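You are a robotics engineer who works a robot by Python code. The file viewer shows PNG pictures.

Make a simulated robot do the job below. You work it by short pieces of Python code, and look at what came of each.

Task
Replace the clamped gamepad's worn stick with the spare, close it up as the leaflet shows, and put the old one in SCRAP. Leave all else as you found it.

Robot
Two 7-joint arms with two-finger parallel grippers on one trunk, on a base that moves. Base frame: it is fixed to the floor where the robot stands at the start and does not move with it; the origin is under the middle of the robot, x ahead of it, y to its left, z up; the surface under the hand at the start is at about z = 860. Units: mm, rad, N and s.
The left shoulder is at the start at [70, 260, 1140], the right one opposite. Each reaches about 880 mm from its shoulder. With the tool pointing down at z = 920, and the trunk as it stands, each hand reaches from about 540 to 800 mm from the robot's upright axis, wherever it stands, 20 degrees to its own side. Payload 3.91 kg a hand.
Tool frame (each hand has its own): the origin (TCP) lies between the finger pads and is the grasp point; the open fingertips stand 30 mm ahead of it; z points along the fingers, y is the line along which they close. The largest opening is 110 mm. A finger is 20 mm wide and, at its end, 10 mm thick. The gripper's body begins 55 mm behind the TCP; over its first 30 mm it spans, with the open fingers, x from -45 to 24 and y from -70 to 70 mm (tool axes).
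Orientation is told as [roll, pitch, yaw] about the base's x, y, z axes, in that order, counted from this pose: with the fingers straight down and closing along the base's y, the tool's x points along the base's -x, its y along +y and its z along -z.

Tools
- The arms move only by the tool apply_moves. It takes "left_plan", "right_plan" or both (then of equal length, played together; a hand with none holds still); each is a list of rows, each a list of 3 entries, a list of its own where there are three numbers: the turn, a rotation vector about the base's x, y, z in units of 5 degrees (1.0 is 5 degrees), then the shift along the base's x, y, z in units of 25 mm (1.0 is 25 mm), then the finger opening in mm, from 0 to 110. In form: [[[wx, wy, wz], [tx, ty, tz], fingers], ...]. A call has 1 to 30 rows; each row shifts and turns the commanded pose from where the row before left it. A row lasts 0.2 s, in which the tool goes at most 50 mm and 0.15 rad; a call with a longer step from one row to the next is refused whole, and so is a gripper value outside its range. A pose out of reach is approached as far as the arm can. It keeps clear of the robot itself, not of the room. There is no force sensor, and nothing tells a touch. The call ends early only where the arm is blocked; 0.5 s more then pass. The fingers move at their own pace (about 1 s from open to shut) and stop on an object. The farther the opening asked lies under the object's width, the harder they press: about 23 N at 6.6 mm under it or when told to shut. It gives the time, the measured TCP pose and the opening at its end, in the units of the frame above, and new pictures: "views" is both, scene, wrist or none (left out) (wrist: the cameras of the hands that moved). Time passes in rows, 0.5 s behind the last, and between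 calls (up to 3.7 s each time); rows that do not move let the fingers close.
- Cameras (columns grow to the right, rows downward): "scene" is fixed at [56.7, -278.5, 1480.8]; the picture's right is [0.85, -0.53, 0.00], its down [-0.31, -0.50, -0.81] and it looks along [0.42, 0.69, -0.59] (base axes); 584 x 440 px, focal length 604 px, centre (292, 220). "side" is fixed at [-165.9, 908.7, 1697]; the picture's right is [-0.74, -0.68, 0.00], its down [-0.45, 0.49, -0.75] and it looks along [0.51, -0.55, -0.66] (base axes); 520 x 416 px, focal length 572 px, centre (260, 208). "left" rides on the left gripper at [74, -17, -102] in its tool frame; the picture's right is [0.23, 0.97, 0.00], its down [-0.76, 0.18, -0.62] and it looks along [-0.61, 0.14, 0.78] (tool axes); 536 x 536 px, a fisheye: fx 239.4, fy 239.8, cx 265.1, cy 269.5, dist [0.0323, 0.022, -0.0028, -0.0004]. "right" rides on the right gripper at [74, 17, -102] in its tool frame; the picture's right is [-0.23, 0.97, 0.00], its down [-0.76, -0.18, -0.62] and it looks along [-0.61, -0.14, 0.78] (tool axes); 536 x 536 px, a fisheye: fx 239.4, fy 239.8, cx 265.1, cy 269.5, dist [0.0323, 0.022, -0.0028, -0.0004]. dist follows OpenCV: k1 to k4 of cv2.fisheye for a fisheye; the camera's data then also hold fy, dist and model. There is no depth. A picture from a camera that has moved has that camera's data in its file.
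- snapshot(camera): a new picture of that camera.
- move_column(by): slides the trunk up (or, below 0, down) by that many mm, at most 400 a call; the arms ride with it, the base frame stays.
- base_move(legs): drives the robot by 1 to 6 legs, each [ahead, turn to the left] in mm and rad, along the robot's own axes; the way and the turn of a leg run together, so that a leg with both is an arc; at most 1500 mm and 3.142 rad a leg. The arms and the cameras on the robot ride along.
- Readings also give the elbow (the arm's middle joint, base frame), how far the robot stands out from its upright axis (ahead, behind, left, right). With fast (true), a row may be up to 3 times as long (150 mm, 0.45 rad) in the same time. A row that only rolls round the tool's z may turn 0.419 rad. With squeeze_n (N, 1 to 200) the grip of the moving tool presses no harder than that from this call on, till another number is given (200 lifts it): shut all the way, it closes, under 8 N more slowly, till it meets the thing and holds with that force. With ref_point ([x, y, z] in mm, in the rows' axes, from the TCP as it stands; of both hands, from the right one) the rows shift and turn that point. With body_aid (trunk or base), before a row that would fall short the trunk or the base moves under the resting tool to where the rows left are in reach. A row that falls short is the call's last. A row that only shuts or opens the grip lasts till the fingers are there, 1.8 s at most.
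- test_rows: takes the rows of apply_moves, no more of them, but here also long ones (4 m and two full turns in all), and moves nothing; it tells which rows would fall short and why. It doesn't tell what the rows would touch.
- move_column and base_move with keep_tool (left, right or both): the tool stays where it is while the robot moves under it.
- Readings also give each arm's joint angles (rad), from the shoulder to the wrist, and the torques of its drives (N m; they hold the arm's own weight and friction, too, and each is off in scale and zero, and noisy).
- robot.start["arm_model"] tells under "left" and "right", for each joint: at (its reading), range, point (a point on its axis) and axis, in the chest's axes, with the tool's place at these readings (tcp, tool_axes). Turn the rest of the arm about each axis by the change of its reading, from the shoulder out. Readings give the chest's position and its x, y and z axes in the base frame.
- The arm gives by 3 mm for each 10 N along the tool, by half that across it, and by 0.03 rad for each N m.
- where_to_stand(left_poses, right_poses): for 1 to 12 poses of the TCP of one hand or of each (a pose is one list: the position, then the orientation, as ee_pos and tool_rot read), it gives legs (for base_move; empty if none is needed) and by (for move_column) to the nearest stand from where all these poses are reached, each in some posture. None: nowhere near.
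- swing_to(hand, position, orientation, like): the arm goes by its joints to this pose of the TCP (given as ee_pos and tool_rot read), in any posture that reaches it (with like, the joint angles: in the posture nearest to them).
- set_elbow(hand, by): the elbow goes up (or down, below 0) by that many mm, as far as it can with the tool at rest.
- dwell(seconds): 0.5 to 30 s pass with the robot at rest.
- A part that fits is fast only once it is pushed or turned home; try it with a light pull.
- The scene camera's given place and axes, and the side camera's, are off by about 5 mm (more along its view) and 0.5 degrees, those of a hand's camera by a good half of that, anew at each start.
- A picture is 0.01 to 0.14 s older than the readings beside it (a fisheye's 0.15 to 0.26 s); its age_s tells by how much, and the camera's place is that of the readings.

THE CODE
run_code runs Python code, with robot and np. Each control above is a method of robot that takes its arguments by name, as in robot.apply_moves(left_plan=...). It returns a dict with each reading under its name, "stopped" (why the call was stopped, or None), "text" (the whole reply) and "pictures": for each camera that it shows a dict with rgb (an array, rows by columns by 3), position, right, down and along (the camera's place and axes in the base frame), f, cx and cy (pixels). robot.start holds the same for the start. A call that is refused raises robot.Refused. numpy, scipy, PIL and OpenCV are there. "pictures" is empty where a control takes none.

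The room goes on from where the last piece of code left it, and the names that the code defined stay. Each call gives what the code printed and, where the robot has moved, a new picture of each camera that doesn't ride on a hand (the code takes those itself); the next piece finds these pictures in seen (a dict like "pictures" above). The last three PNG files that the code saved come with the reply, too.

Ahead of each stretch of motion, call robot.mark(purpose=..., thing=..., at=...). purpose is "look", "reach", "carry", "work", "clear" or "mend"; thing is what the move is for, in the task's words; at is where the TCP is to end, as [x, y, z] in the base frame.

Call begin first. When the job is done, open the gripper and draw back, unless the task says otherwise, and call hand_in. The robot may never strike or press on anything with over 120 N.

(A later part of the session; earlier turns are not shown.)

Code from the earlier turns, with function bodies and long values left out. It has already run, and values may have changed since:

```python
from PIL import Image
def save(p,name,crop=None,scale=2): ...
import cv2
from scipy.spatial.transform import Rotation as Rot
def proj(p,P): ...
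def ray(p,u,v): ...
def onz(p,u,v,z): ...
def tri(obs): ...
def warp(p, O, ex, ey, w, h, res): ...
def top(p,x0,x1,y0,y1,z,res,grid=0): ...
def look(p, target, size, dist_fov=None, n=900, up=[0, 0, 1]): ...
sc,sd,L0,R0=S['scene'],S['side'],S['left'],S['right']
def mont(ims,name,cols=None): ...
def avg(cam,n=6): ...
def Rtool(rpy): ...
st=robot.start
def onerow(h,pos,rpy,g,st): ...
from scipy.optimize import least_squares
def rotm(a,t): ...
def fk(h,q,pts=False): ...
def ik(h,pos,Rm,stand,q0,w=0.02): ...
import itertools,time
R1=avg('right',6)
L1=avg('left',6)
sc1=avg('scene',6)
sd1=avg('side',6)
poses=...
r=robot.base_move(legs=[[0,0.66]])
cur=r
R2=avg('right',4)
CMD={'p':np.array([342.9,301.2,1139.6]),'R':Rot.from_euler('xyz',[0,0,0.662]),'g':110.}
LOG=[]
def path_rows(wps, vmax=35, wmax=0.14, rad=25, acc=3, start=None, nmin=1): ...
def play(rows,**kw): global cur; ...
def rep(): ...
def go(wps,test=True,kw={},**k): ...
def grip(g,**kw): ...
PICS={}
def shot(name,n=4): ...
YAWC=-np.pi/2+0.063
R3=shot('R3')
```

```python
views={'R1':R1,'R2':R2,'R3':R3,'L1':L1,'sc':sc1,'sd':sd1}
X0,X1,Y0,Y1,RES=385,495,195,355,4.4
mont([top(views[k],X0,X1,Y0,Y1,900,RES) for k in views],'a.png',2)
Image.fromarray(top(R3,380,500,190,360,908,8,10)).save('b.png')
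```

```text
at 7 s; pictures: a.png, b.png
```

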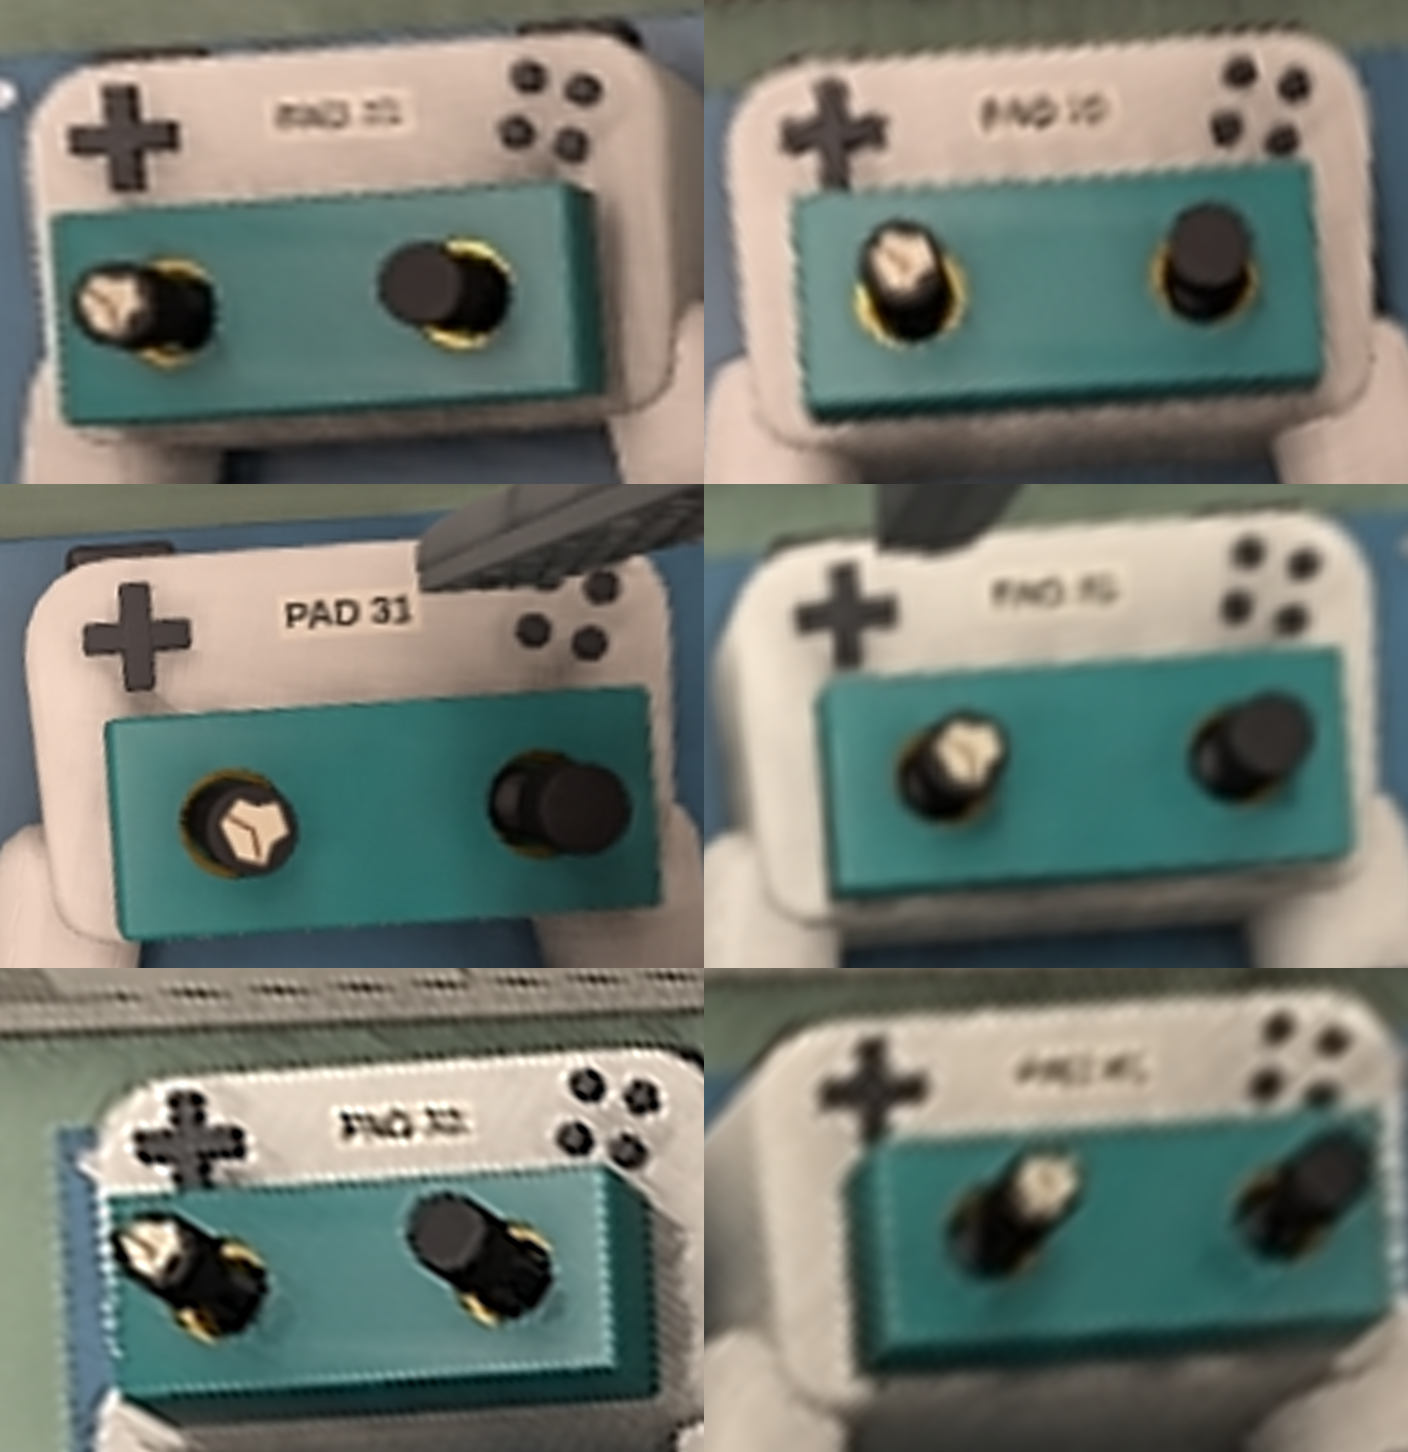

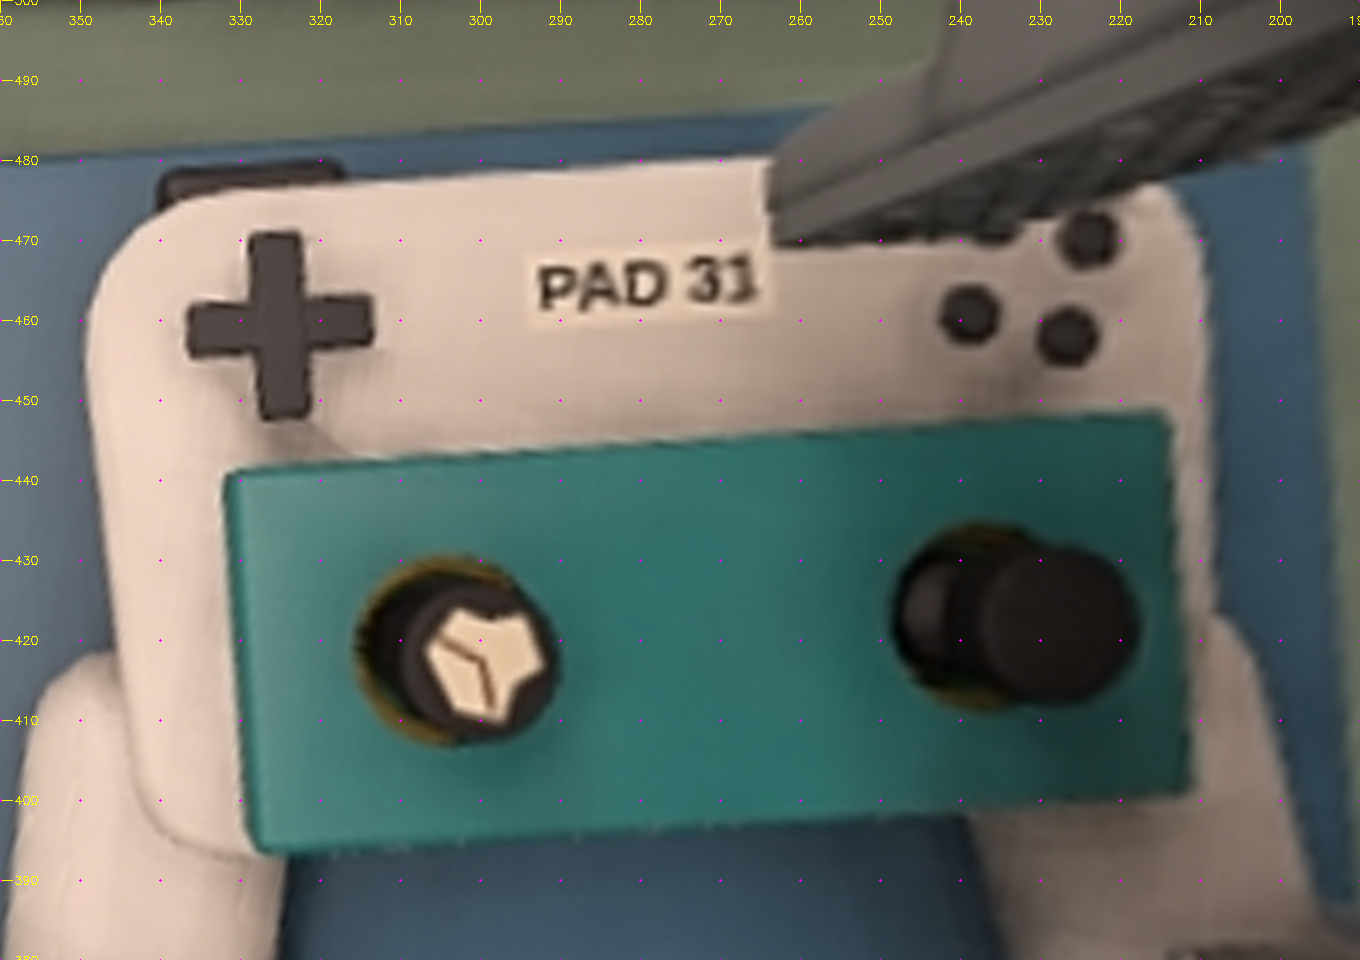

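```python
OBS=[]  # (view, feature, u, v, sigma_px)
def addtile(k,off,feats,X1=X1,Y1=Y1,z=900,res=RES,sig=0.5):
    for f,(u,v) in feats.items():
        P=np.array([X1-(v-off[1])/res,Y1-(u-off[0])/res,z]);uv=proj(views[k],P);OBS.append((k,f,uv[0],uv[1],sig))
addtile('R1',(0,0),dict(dp=(124,137),b1=(528,78),b2=(583,90),b3=(517,133),b4=(571,145),FL=(53,216),FR=(562,184),NR=(575,394),NL=(66,426),good=(421,283),worn=(115,304)))
addtile('R2',(704,0),dict(dp=(833,133),b1=(1240,74),b2=(1294,85),b3=(1227,129),b4=(1281,140),FL=(797,198),FR=(1308,163),NR=(1322,374),NL=(809,406),good=(1211,243),worn=(902,259)))
addtile('R3',(0,484),dict(dp=(137,636),b2=(601,587),b3=(533,631),b4=(590,642),FL=(115,719),FR=(648,686),NR=(662,905),NL=(130,940),good=(586,810),worn=(251,831)))
addtile('L1',(704,484),dict(dp=(846,615),b1=(1248,553),b2=(1303,564),b3=(1237,608),b4=(1291,619),FL=(830,682),FR=(1341,648),NR=(1354,855),NL=(843,888),good=(1272,732),worn=(967,750)))
addtile('sc',(0,968),dict(dp=(188,1146),b1=(587,1086),b2=(641,1098),b3=(574,1139),b4=(627,1151),FR=(603,1165),NR=(616,1368),NL=(117,1396),good=(445,1230),worn=(152,1250)))
addtile('sd',(704,968),dict(dp=(873,1090),b1=(1279,1028),b2=(1333,1040),b3=(1267,1084),good=(1335,1170),worn=(1047,1188)))
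def blob(p,u,v,r=4,sign=1):
    g=p['rgb'][...,0].astype(float)*sign
    for it in range(3):
        yy,xx=np.mgrid[int(round(v))-r:int(round(v))+r+1,int(round(u))-r:int(round(u))+r+1]
        w=g[yy,xx];m=np.hypot(xx-u,yy-v)<=r
        w=np.clip(w-(0.6*np.median(w[m])+0.4*w[m].max()),0,None)*m
        u,v=(w*xx).sum()/w.sum(),(w*yy).sum()/w.sum()
    return u,v
scr={'R1':dict(sNR=(345,72.5),sFR=(361,163.5),sFL=(465,147)),'R2':dict(sNR=(179.5,129),sFR=(163.5,209),sNL=(308,174),sFL=(274,244)),'R3':dict(sFL=(311,58),sNL=(146.5,106.5)),
 'L1':dict(sNL=(234.5,117.5),sNR=(100.5,113.5),sFR=(109.5,197),sFL=(225,207)),'sc':dict(sNL=(225.3,277.3),sNR=(306.3,365),sFR=(388,320.3)),'sd':dict(sFL=(202,244.5),sNL=(255.5,277.5),sNR=(318,220))}
for k in scr:
    for f,(u,v) in scr[k].items():
        uu,vv=blob(views[k],u,v,6 if k=='R3' else 3);OBS.append((k,f,uu,vv,0.3));print(k,f,round(uu-u,1),round(vv-v,1),end=' | ')
print()
CAMOF=lambda k:{'R':'right','L':'left'}.get(k[0],k[:2])
def adj(p,e,d=None):
    # e: mount error in camera axes (3 shift mm, 3 rot rad); d: per-picture error in base axes
    B=np.array([p['right'],p['down'],p['along']]).T
    q=dict(p);q['position']=p['position']+B@e[:3];B2=B@Rot.from_rotvec(e[3:]).as_matrix()
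    if d is not None:
        q['position']=q['position']+d[:3];B2=Rot.from_rotvec(d[3:]).as_matrix()@B2
    q['right'],q['down'],q['along']=B2.T;return q
def bundle(extra=None,verbose=True):
    ks=sorted({o[0] for o in OBS});fs=sorted({o[1] for o in OBS if sum(q[1]==o[1] for q in OBS)>1})
    cams=['right','left','sc','sd'];hk=[k for k in ks if k[0] in 'RL']
    P0=np.array([tri([(views[o[0]],o[2],o[3]) for o in OBS if o[1]==f])[0] for f in fs])
    sg={'right':[2]*3+[0.004]*3,'left':[2]*3+[0.004]*3,'sc':[4,4,7]+[0.007]*3,'sd':[4,4,7]+[0.007]*3}
    by={k:[o for o in OBS if o[0]==k and o[1] in fs] for k in ks}
    def unpack(x):
        E={c:x[6*i:6*i+6] for i,c in enumerate(cams)};D={k:x[24+6*i:30+6*i] for i,k in enumerate(hk)}
        return E,D,x[24+6*len(hk):].reshape(-1,3)
    def f(x):
        E,D,P=unpack(x);res=[E[c]/sg[c] for c in cams]+[D[k]/np.array([0.8]*3+[0.0012]*3) for k in hk]
        for k in ks:
            if not by[k]: continue
            q=adj(views[k],E[CAMOF(k)],D.get(k));o=by[k]
            res.append(((proj(q,P[[fs.index(a[1]) for a in o]])-np.array([a[2:4] for a in o]))/np.array([a[4] for a in o])[:,None]).ravel())
        if extra: res.append(extra(E,D,dict(zip(fs,P))))
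        return np.concatenate(res)
    x0=np.r_[np.zeros(24+6*len(hk)),P0.ravel()]
    s=least_squares(f,x0,x_scale='jac',loss='soft_l1',f_scale=2)
    E,D,P=unpack(s.x);cov=np.linalg.inv(s.jac.T@s.jac);_,_,SP=unpack(np.sqrt(np.diag(cov)))
    if verbose:
        print('rms',np.sqrt(np.mean(s.fun**2)))
        for c in cams: print(c,E[c][:3],E[c][3:]*1000)
        for k in hk: print(k,D[k][:3].round(1),(D[k][3:]*1000).round(1))
        for f_,p,sp in zip(fs,P,SP): print(f_,p.round(1),sp.round(1))
    return E,D,dict(zip(fs,P)),{k:adj(views[k],E[CAMOF(k)],D.get(k)) for k in ks}
E,D,PT,V=bundle()
```

```text
R1 sNR -0.1 -0.7 | R1 sFR -0.4 -0.5 | R1 sFL -0.3 -0.4 | R2 sNR 1.2 0.2 | R2 sFR 0.5 -0.3 | R2 sNL -0.1 -0.5 | R2 sFL -0.2 -0.3 | R3 sFL -0.3 -0.0 | R3 sNL 0.8 -1.3 | L1 sNL -0.3 -0.2 | L1 sNR 0.6 0.1 | L1 sFR -0.4 -0.7 | L1 sFL -0.5 -0.2 | sc sNL -0.8 0.1 | sc sNR -0.2 0.4 | sc sFR -0.5 -0.3 | sd sFL -1.2 0.0 | sd sNL -0.8 0.3 | sd sNR -0.8 -0.2 | 
rms 0.42225563601087646
right [ 0.942 -1.115  0.79 ] [ 2.998 -0.93  -0.438]
left [ 1.031 -1.182 -2.447] [0.699 3.153 3.274]
sc [-0.609 -3.863  4.985] [ 6.443 -1.015 -3.136]
sd [-0.254 -0.023  2.326] [-4.961 -1.352 -2.039]
L1 [-0.4  0.1  0.1] [ 0.4  0.1 -0. ]
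R1 [-0.2 -0.  -0.2] [0.1 0.2 0.1]
R2 [ 0.1 -0.1  0.3] [-0.4 -0.1  0.1]
R3 [ 0.3 -0.1 -0.3] [-0.1 -0.3 -0.2]
FL [442.3 331.1 911.8] [0.8 0.8 2.2]
FR [449.  219.9 913. ] [0.8 0.8 2. ]
NL [396.2 328.2 913.2] [0.8 0.8 2. ]
NR [403.3 216.9 912.9] [0.7 0.7 1.9]
b1 [474.9 233.7 901.5] [0.9 0.8 2.1]
b2 [472.3 221.4 901.4] [0.8 0.8 2. ]
b3 [462.5 236.5 901.4] [0.8 0.8 2. ]
b4 [459.9 224.2 901.7] [0.8 0.8 2. ]
dp [461.3 325.  901.5] [0.8 0.8 2.1]
good [424.8 242.2 926.8] [0.7 0.7 1.9]
sFL [480.5 384.2 866.8] [0.9 0.9 2.2]
sFR [493.8 174.1 867.3] [0.9 0.8 2.2]
sNL [338.2 375.2 867.7] [0.8 0.8 2.1]
sNR [352.  165.3 867. ] [0.8 0.8 2. ]
worn [420.7 306.4 927. ] [0.8 0.8 2. ]
at 7 s; pictures: none, as the robot has not moved
```

```python
CP=np.array([74,17,-102.])
def toolcam(e=None,rgb=None):
    # camera in tool frame, nominal from the start reading
    Rt=Rtool(st['right_tool_rot'])
    p=dict(R0);B=Rt.T@np.array([R0['right'],R0['down'],R0['along']]).T
    p['position']=CP.copy();p['right'],p['down'],p['along']=B.T
    if rgb is not None:p['rgb']=rgb
    return p if e is None else adj(p,e)
tc=toolcam();print(tc['right'],tc['down'],tc['along'])
def crop(p,c,hw,scale,pts=[],lines=[],gain=1.0):
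    u0,v0=int(c[0]-hw),int(c[1]-hw)
    M=np.array([[scale,0,-(u0-0.5)*scale-0.5],[0,scale,-(v0-0.5)*scale-0.5]])
    im=cv2.warpAffine(p['rgb'],M,(int(2*hw*scale),int(2*hw*scale)),flags=cv2.INTER_CUBIC)
    im=(255*np.clip(im/255.,0,1)**(1/gain)).astype(np.uint8)
    T=lambda q:tuple(int(round(x)) for x in (M@np.r_[q,1]))
    for q in pts: cv2.circle(im,T(q),2,(255,0,255),-1)
    for L in lines:
        for a,b in zip(L[:-1],L[1:]): cv2.line(im,T(a),T(b),(0,255,255),1)
    return im
ims=[]
for p,g in [(R2,110),(R3,69.7)]:
    t=toolcam(E['right'],p['rgb'])
    for s in [-1,1]:
        C=np.array([[10,s*g/2,0],[10,s*g/2,30],[10,s*(g/2+10),30],[10,s*(g/2+10),0]])
        C2=np.array([[10,s*g/2,30],[-10,s*g/2,30],[-10,s*g/2,0]])
        c=proj(t,[5,s*g/2,18])
        ims.append(crop(t,c,35,10,lines=[proj(t,C),proj(t,C2)],gain=1.5))
mont(ims,'a.png',2)
```

```text
[-0.226  0.974 -0.001] [-0.76  -0.177 -0.625] [-0.609 -0.141  0.78 ]
at 7 s; pictures: a.png
```

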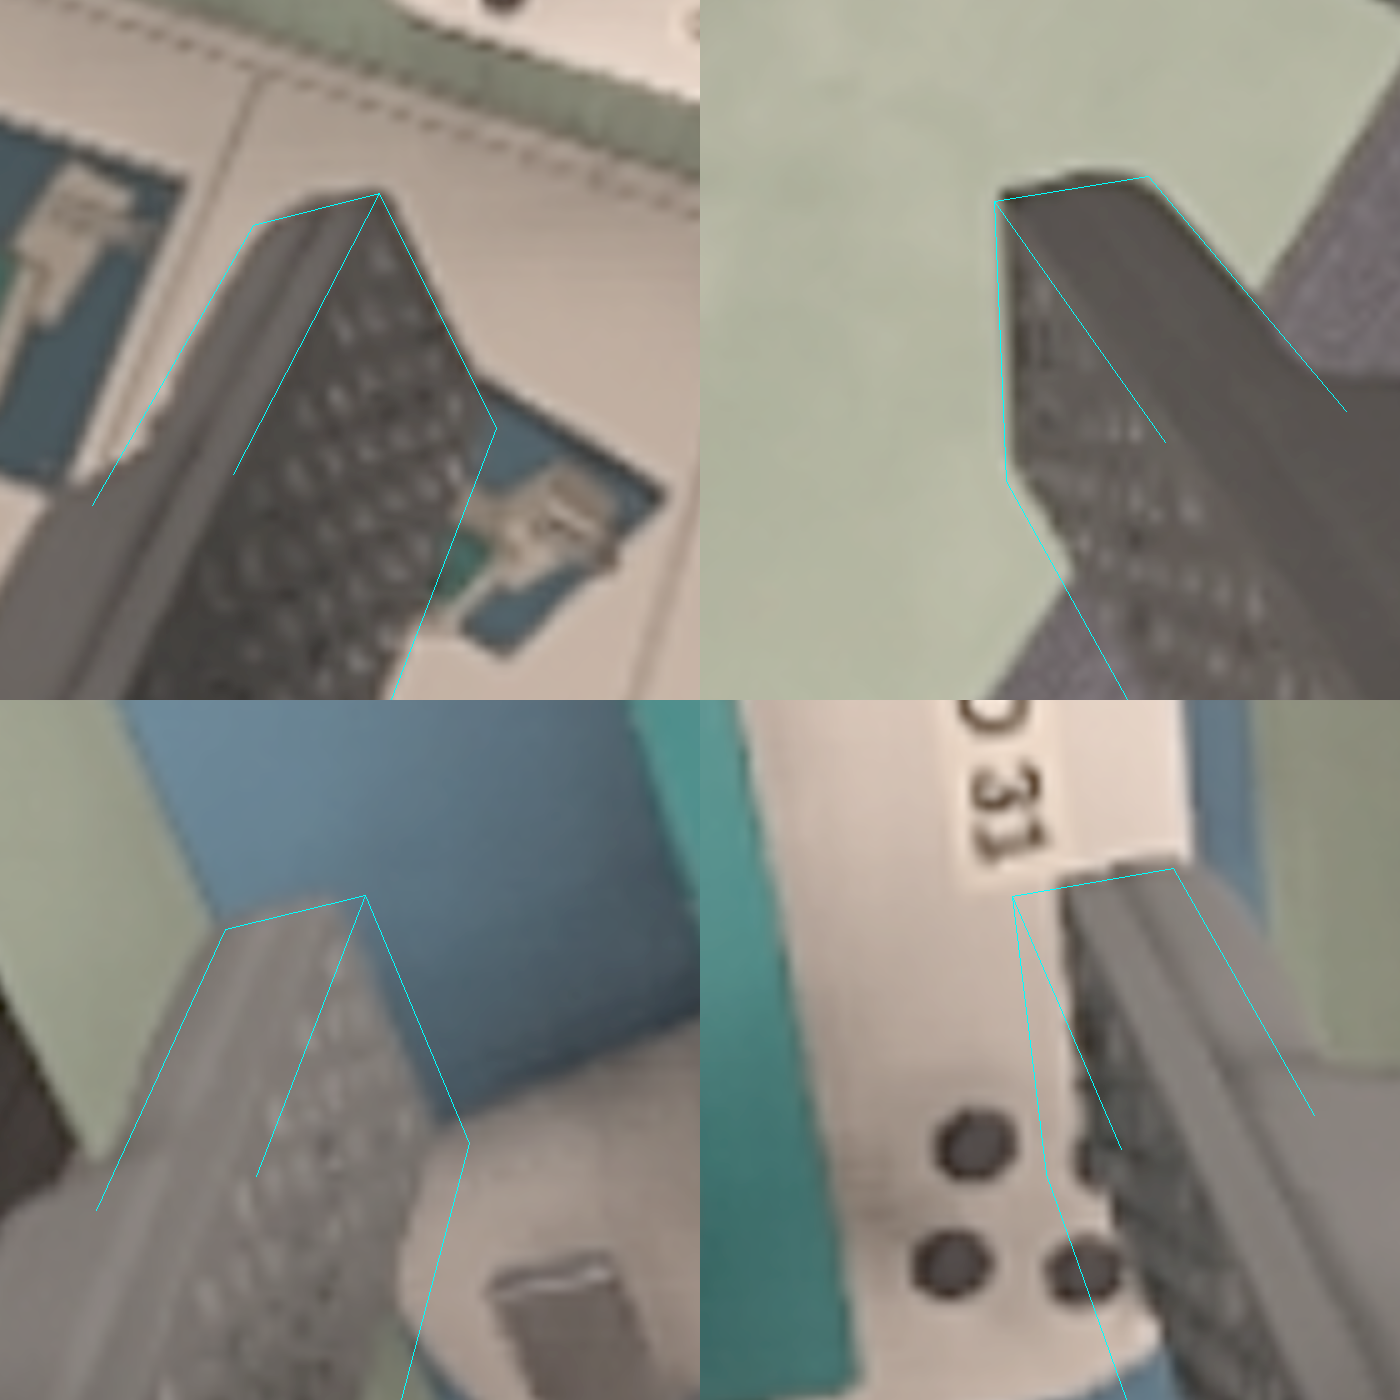

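```python
r=robot.snapshot(camera='right');print(r['text'])
R3b=shot('R3b')
print(R3b['position'],R3['position'],np.abs(R3b['rgb'].astype(int)-R3['rgb']).mean())
ims=[]
for p,g in [(R3,69.7),(R3b,69.7)]:
    t=toolcam(E['right'],p['rgb'])
    for s in [-1,1]:
        C=np.array([[10,s*g/2,0],[10,s*g/2,30],[10,s*(g/2+10),30],[10,s*(g/2+10),0]])
        C2=np.array([[10,s*g/2,30],[-10,s*g/2,30],[-10,s*g/2,0]])
        c=proj(t,[5,s*g/2,18])
        ims.append(crop(t,c,35,10,lines=[proj(t,C),proj(t,C2)],gain=1.5))
mont(ims,'a.png',2)
```

```text
taken
[ 436.5  349.4 1086.8] [ 436.5  349.4 1086.8] 5.089768044107819
at 7 s; pictures: a.png
```

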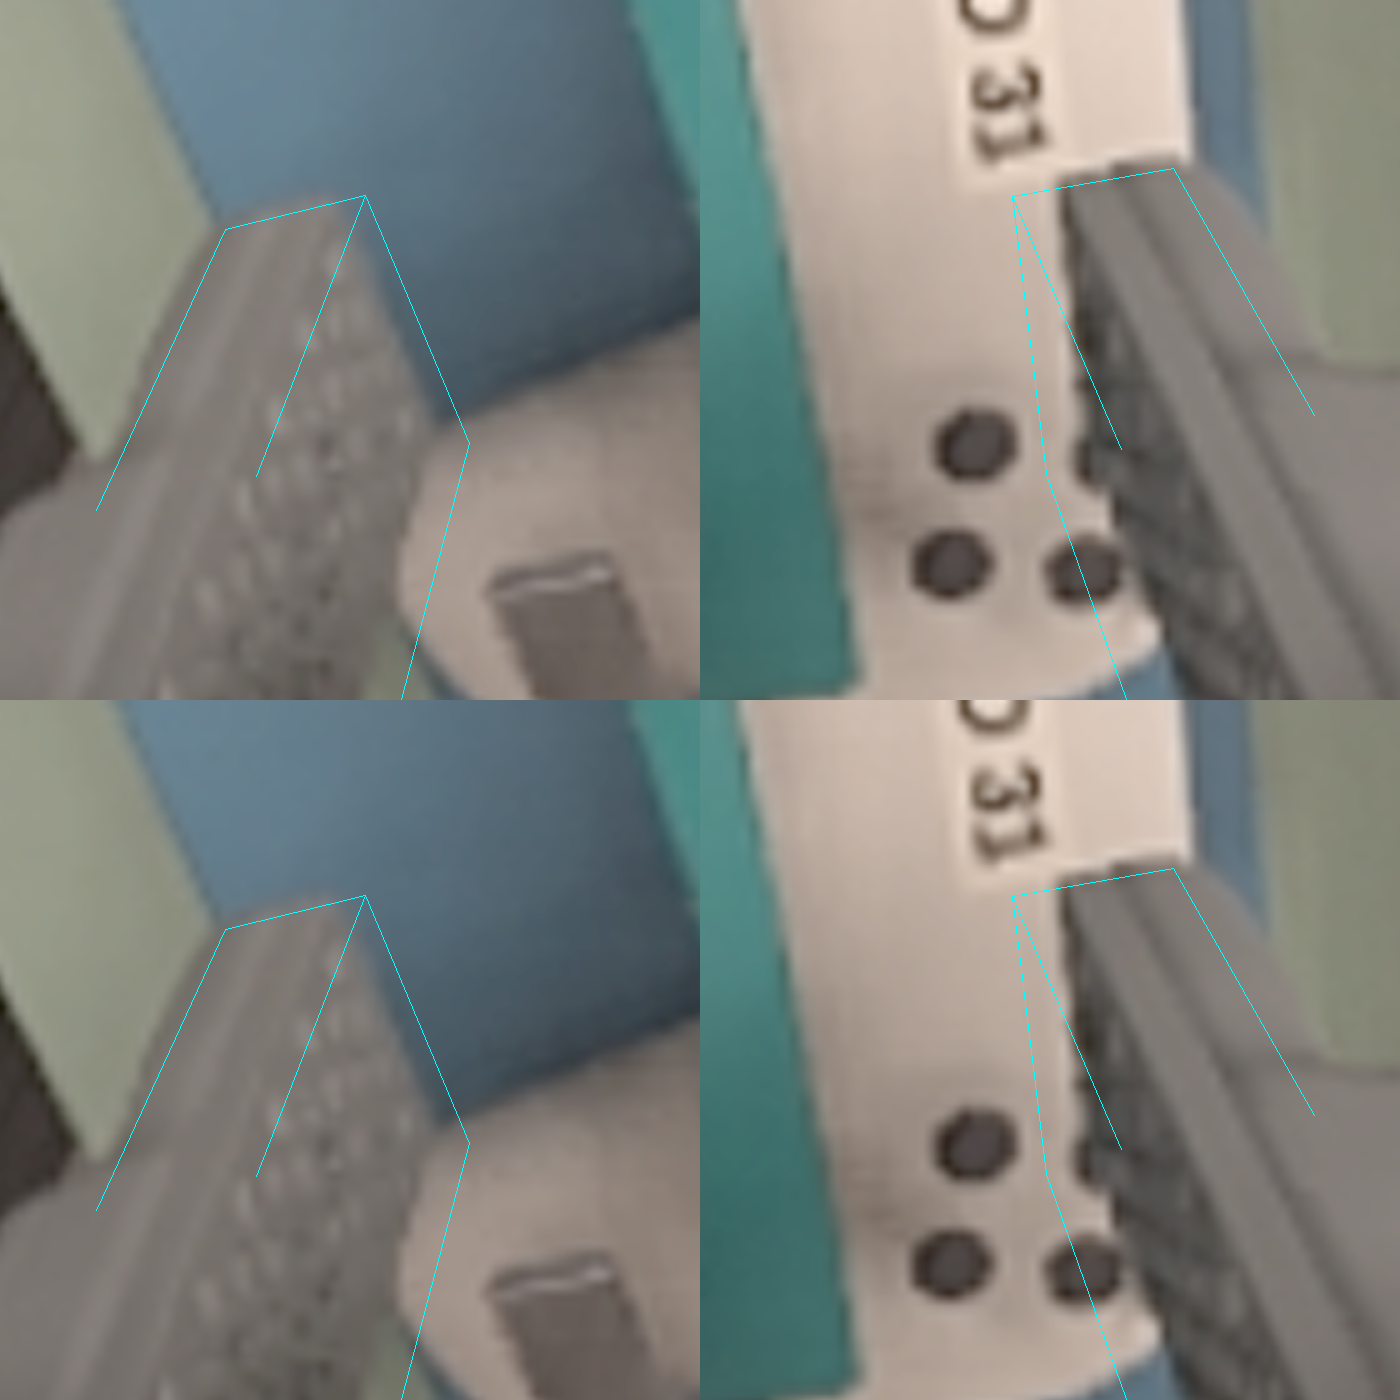

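```python
def go(wps,test=True,kw={},g=None,gat=0.0,settle=1,**k):
    rows=path_rows([(w[0],w[1],None) for w in wps],**k)
    if g is not None:
        for i,r_ in enumerate(rows):
            if i>=int(gat*len(rows)): r_[2]=float(g)
    rows+=[[[0,0,0],[0,0,0],rows[-1][2]]]*settle
    if test:
        t=robot.test_rows(right_plan=rows[:30])
        if 'every row' not in t['text']: print('NOT OK',t['text']);return None
    print(len(rows),'rows')
    return play(rows,**kw)
PC=np.array([422.7,274.2,933.3])
robot.mark(purpose='reach',thing="gamepad's cover",at=PC.tolist())
go([(PC,[0,0,YAWC])],g=60,vmax=14)
R4=shot('R4',2)
def fingers(t,g):
    L=[]
    for s in [-1,1]:
        L.append(proj(t,np.array([[10,s*g/2,0],[10,s*g/2,30],[10,s*(g/2+10),30],[10,s*(g/2+10),0]])))
        L.append(proj(t,np.array([[10,s*g/2,30],[-10,s*g/2,30],[-10,s*g/2,0]])))
    return L
t=toolcam(E['right'],R4['rgb'])
Image.fromarray(crop(t,[265,215],125,5,lines=fingers(t,cur['right_finger_gap']),gain=1.3)).save('a.png')
```

```text
7 rows
t 8.4 cmd [422.7 274.2 933.3] [ 0.     0.    -1.508] 60.0 | meas [422.1, 273.8, 933.9] [0.002, -0.003, -1.509] 60.1 d [-0.6 -0.4  0.6]
   q [1.944, 0.082, -1.939, 1.695, -1.196, 0.33, -0.935] tau [21.98, 4.3, 7.41, -2.97, -0.04, -0.08, -0.13] chest [-0.3, 1.8, 1139.8]
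at 8 s; pictures: scene, side, a.png
```

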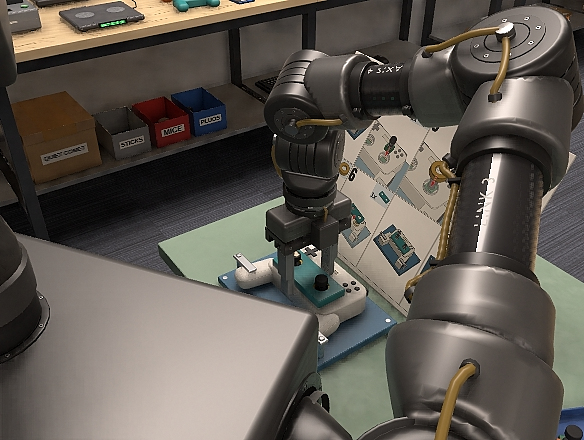

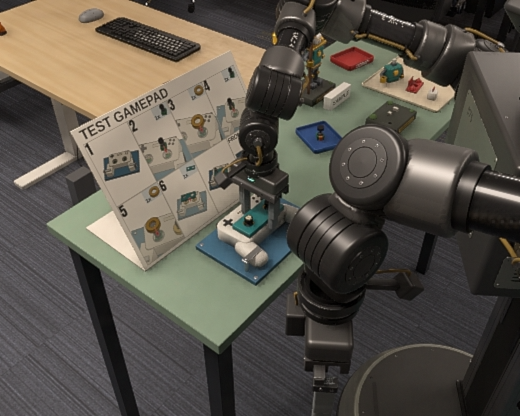

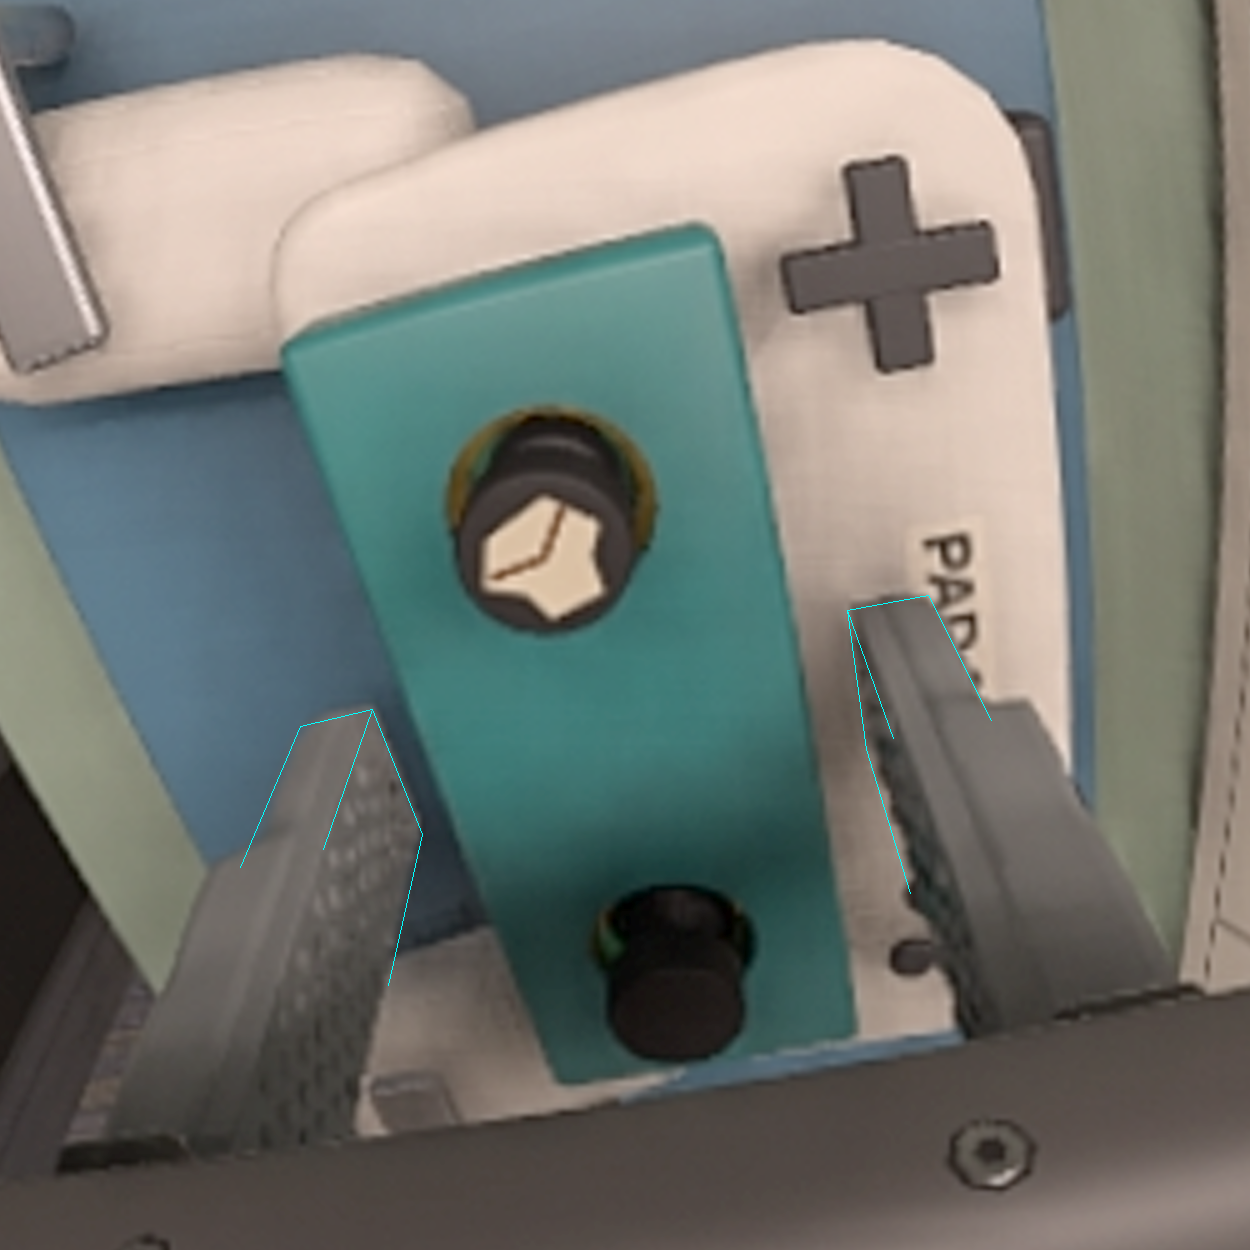

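```python
def tooltop(rgb,z,xr=(-40,70),yr=(-45,45),res=8,grid=10,gain=1.0):
    # view from above in tool frame: up = -x tool, left = +y tool (same handedness as the base top view at yaw 0)
    t=toolcam(E['right'],rgb)
    im=warp(t,[xr[0],yr[1],z],[0,-1,0],[1,0,0],yr[1]-yr[0],xr[1]-xr[0],res)
    im=(255*(im/255.)**(1/gain)).astype(np.uint8).copy()
    if grid:
        for x in range(int(np.ceil(xr[0]/grid)*grid),int(xr[1])+1,grid):
            v=int(round((x-xr[0])*res));cv2.putText(im,str(x),(2,v+4),0,0.4,(255,255,0),1)
            for y in range(int(np.ceil(yr[0]/grid)*grid),int(yr[1])+1,grid):
                u=int(round((yr[1]-y)*res));cv2.circle(im,(u,v),1 if (x or y) else 3,(255,0,255),-1)
        for y in range(int(np.ceil(yr[0]/grid)*grid),int(yr[1])+1,grid):
            cv2.putText(im,str(y),(int((yr[1]-y)*res)-8,12),0,0.4,(255,255,0),1)
    return im
t=toolcam(E['right'],R4['rgb'])
def px(u,v,c=[265,215],hw=125,s=5): return ((u+0.5)/s+c[0]-hw-0.5,(v+0.5)/s+c[1]-hw-0.5)
for n,(u,v) in dict(a=(283,357),b=(722,247),c=(858,1033),d=(560,1084)).items(): print(n,onz(t,*px(u,v),20.3))
print('dp',onz(t,*px(890,266),933.3-901.5),'worn',onz(t,*px(546,552),933.3-927),'good',onz(t,*px(677,1008),933.3-927))
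robot.mark(purpose='work',thing="gamepad's cover: pull it off",at=[422.7,274.2,980])
grip(0)
R5=shot('R5',2)
mont([tooltop(R4['rgb'],20.3,(-65,65),(-40,40)),tooltop(R5['rgb'],20.3,(-65,65),(-40,40))],'a.png')
```

```text
a [ 56.592 -21.931  20.3  ]
b [56.289 23.189 20.3  ]
c [-51.128  22.998  20.3  ]
d [-51.506 -21.494  20.3  ]
dp [49.256 41.039 31.8  ] worn [33.909  0.715  6.3  ] good [-26.875   0.805   6.3  ]
t 13.6 cmd [422.7 274.2 933.3] [ 0.     0.    -1.508] 0 | meas [421.7, 275.4, 933.4] [0.004, 0.0, -1.505] 49.1 d [-1.   1.2  0.1]
   q [1.943, 0.082, -1.936, 1.702, -1.194, 0.323, -0.932] tau [22.58, 4.91, 7.33, -4.26, -0.4, -0.59, -0.24] chest [-0.9, 0.3, 1140.1]
at 15 s; pictures: scene, side, a.png
```

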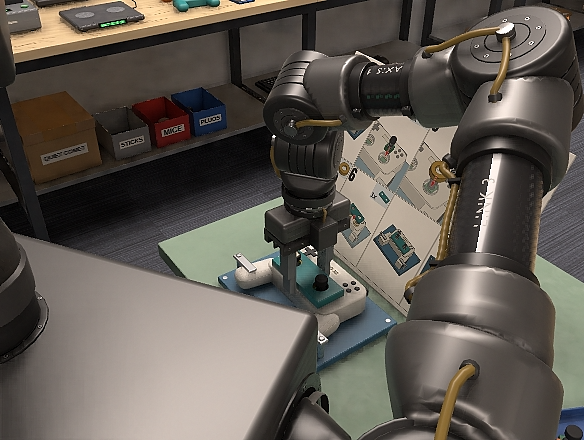

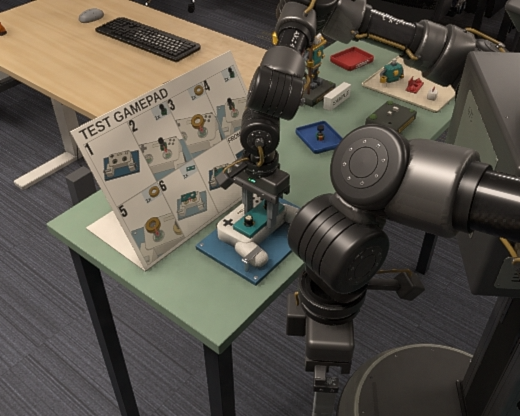

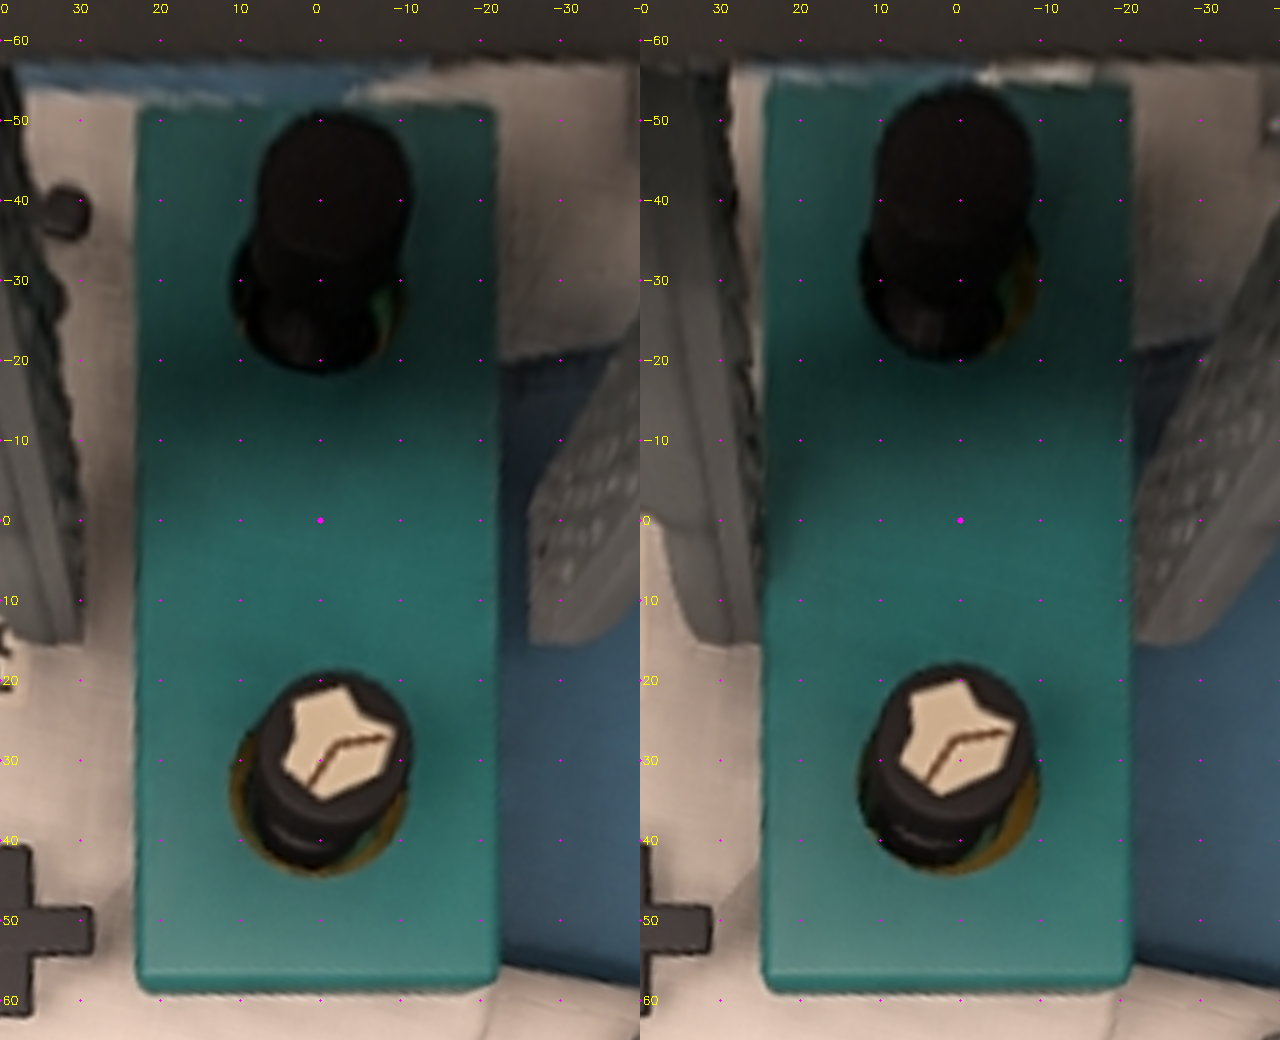

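```python
R5b=shot('R5b',2)
for p in [R4,R5,R5b]: print(p['position'],p['along'],p['age_s'])
mont([crop(p,[265,190],150,4.5,gain=1.3) for p in [R4,R5b]],'a.png')
a=cv2.cvtColor(R4['rgb'],cv2.COLOR_RGB2GRAY);b=cv2.cvtColor(R5b['rgb'],cv2.COLOR_RGB2GRAY)
save(np.dstack([a,b,b]),'b.png',scale=2.4)
print(np.abs(R5['rgb'].astype(int)-R5b['rgb']).mean())
```

```text
[ 434.   347.7 1035.8] [-0.101 -0.617 -0.78 ] 0.213
[ 432.3  347.3 1036.1] [-0.099 -0.615 -0.782] 0.185
[ 432.3  347.3 1036.1] [-0.099 -0.615 -0.782] 0.214
1.2745345102843988
at 17 s; pictures: b.png
```

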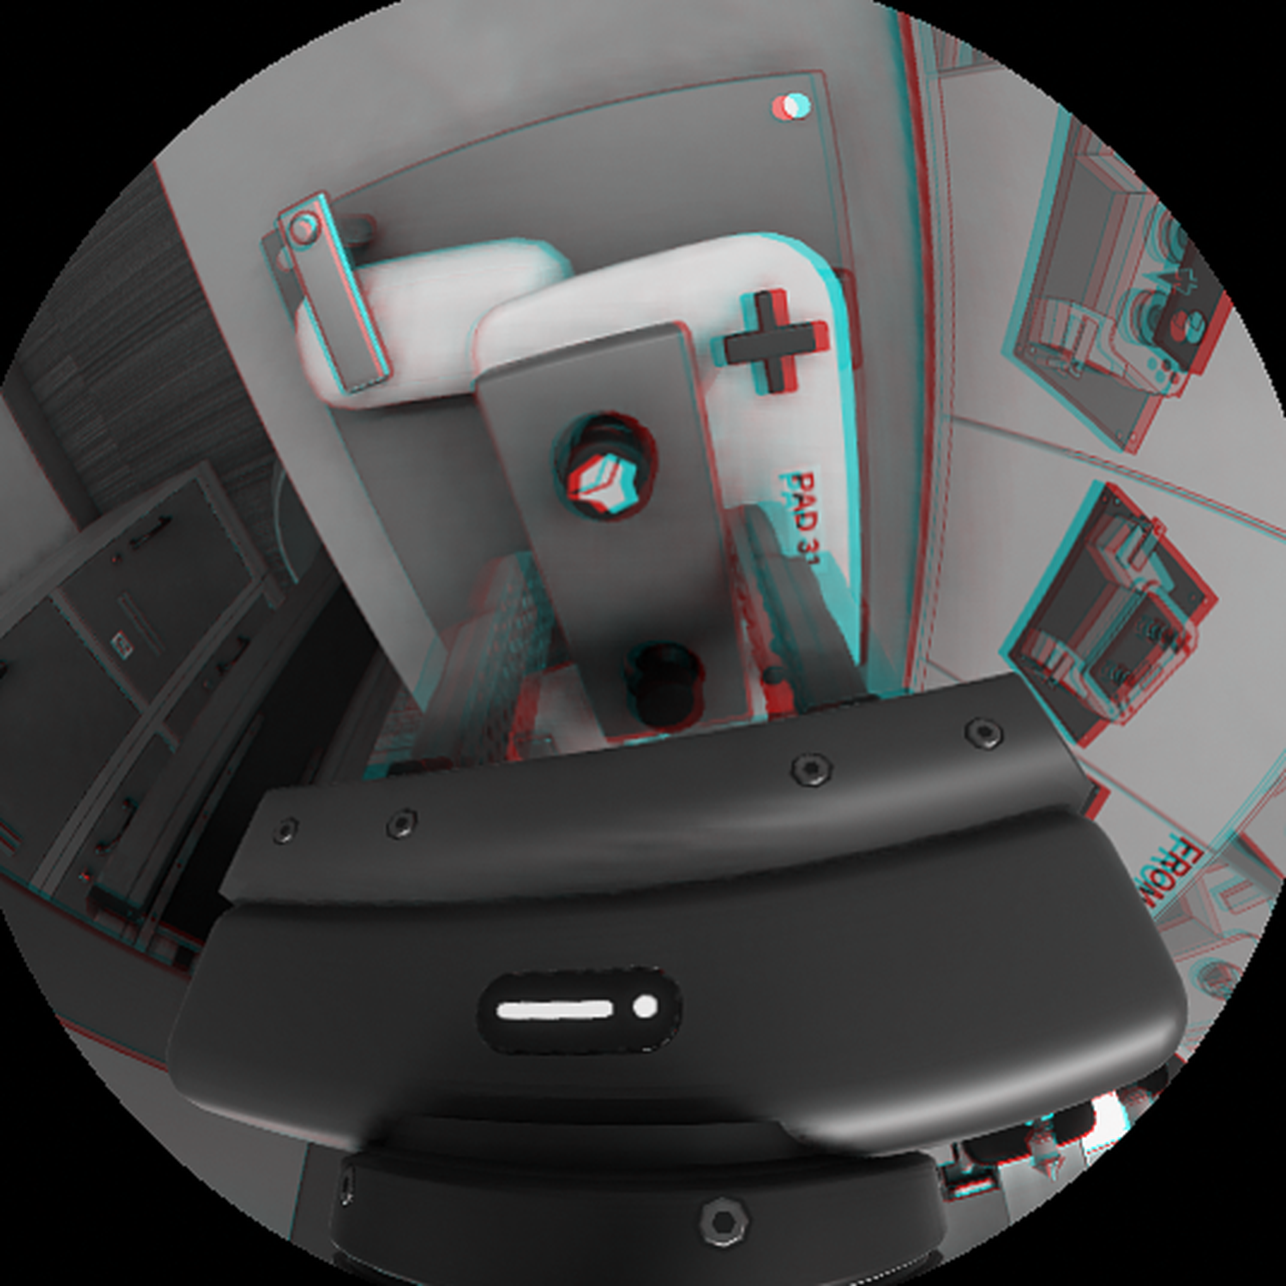

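```python
sc5=avg('scene',4);sd5=avg('side',4)
mont([crop(sc5,[305,278],45,8,gain=1.3),crop(sd5,[255,212],45,8,gain=1.3)],'a.png')
t=toolcam(E['right'],R5b['rgb'])
Image.fromarray(crop(t,[265,215],125,5,lines=fingers(t,49.1),gain=1.6)).save('b.png')
```

```text
at 23 s; pictures: a.png, b.png
```

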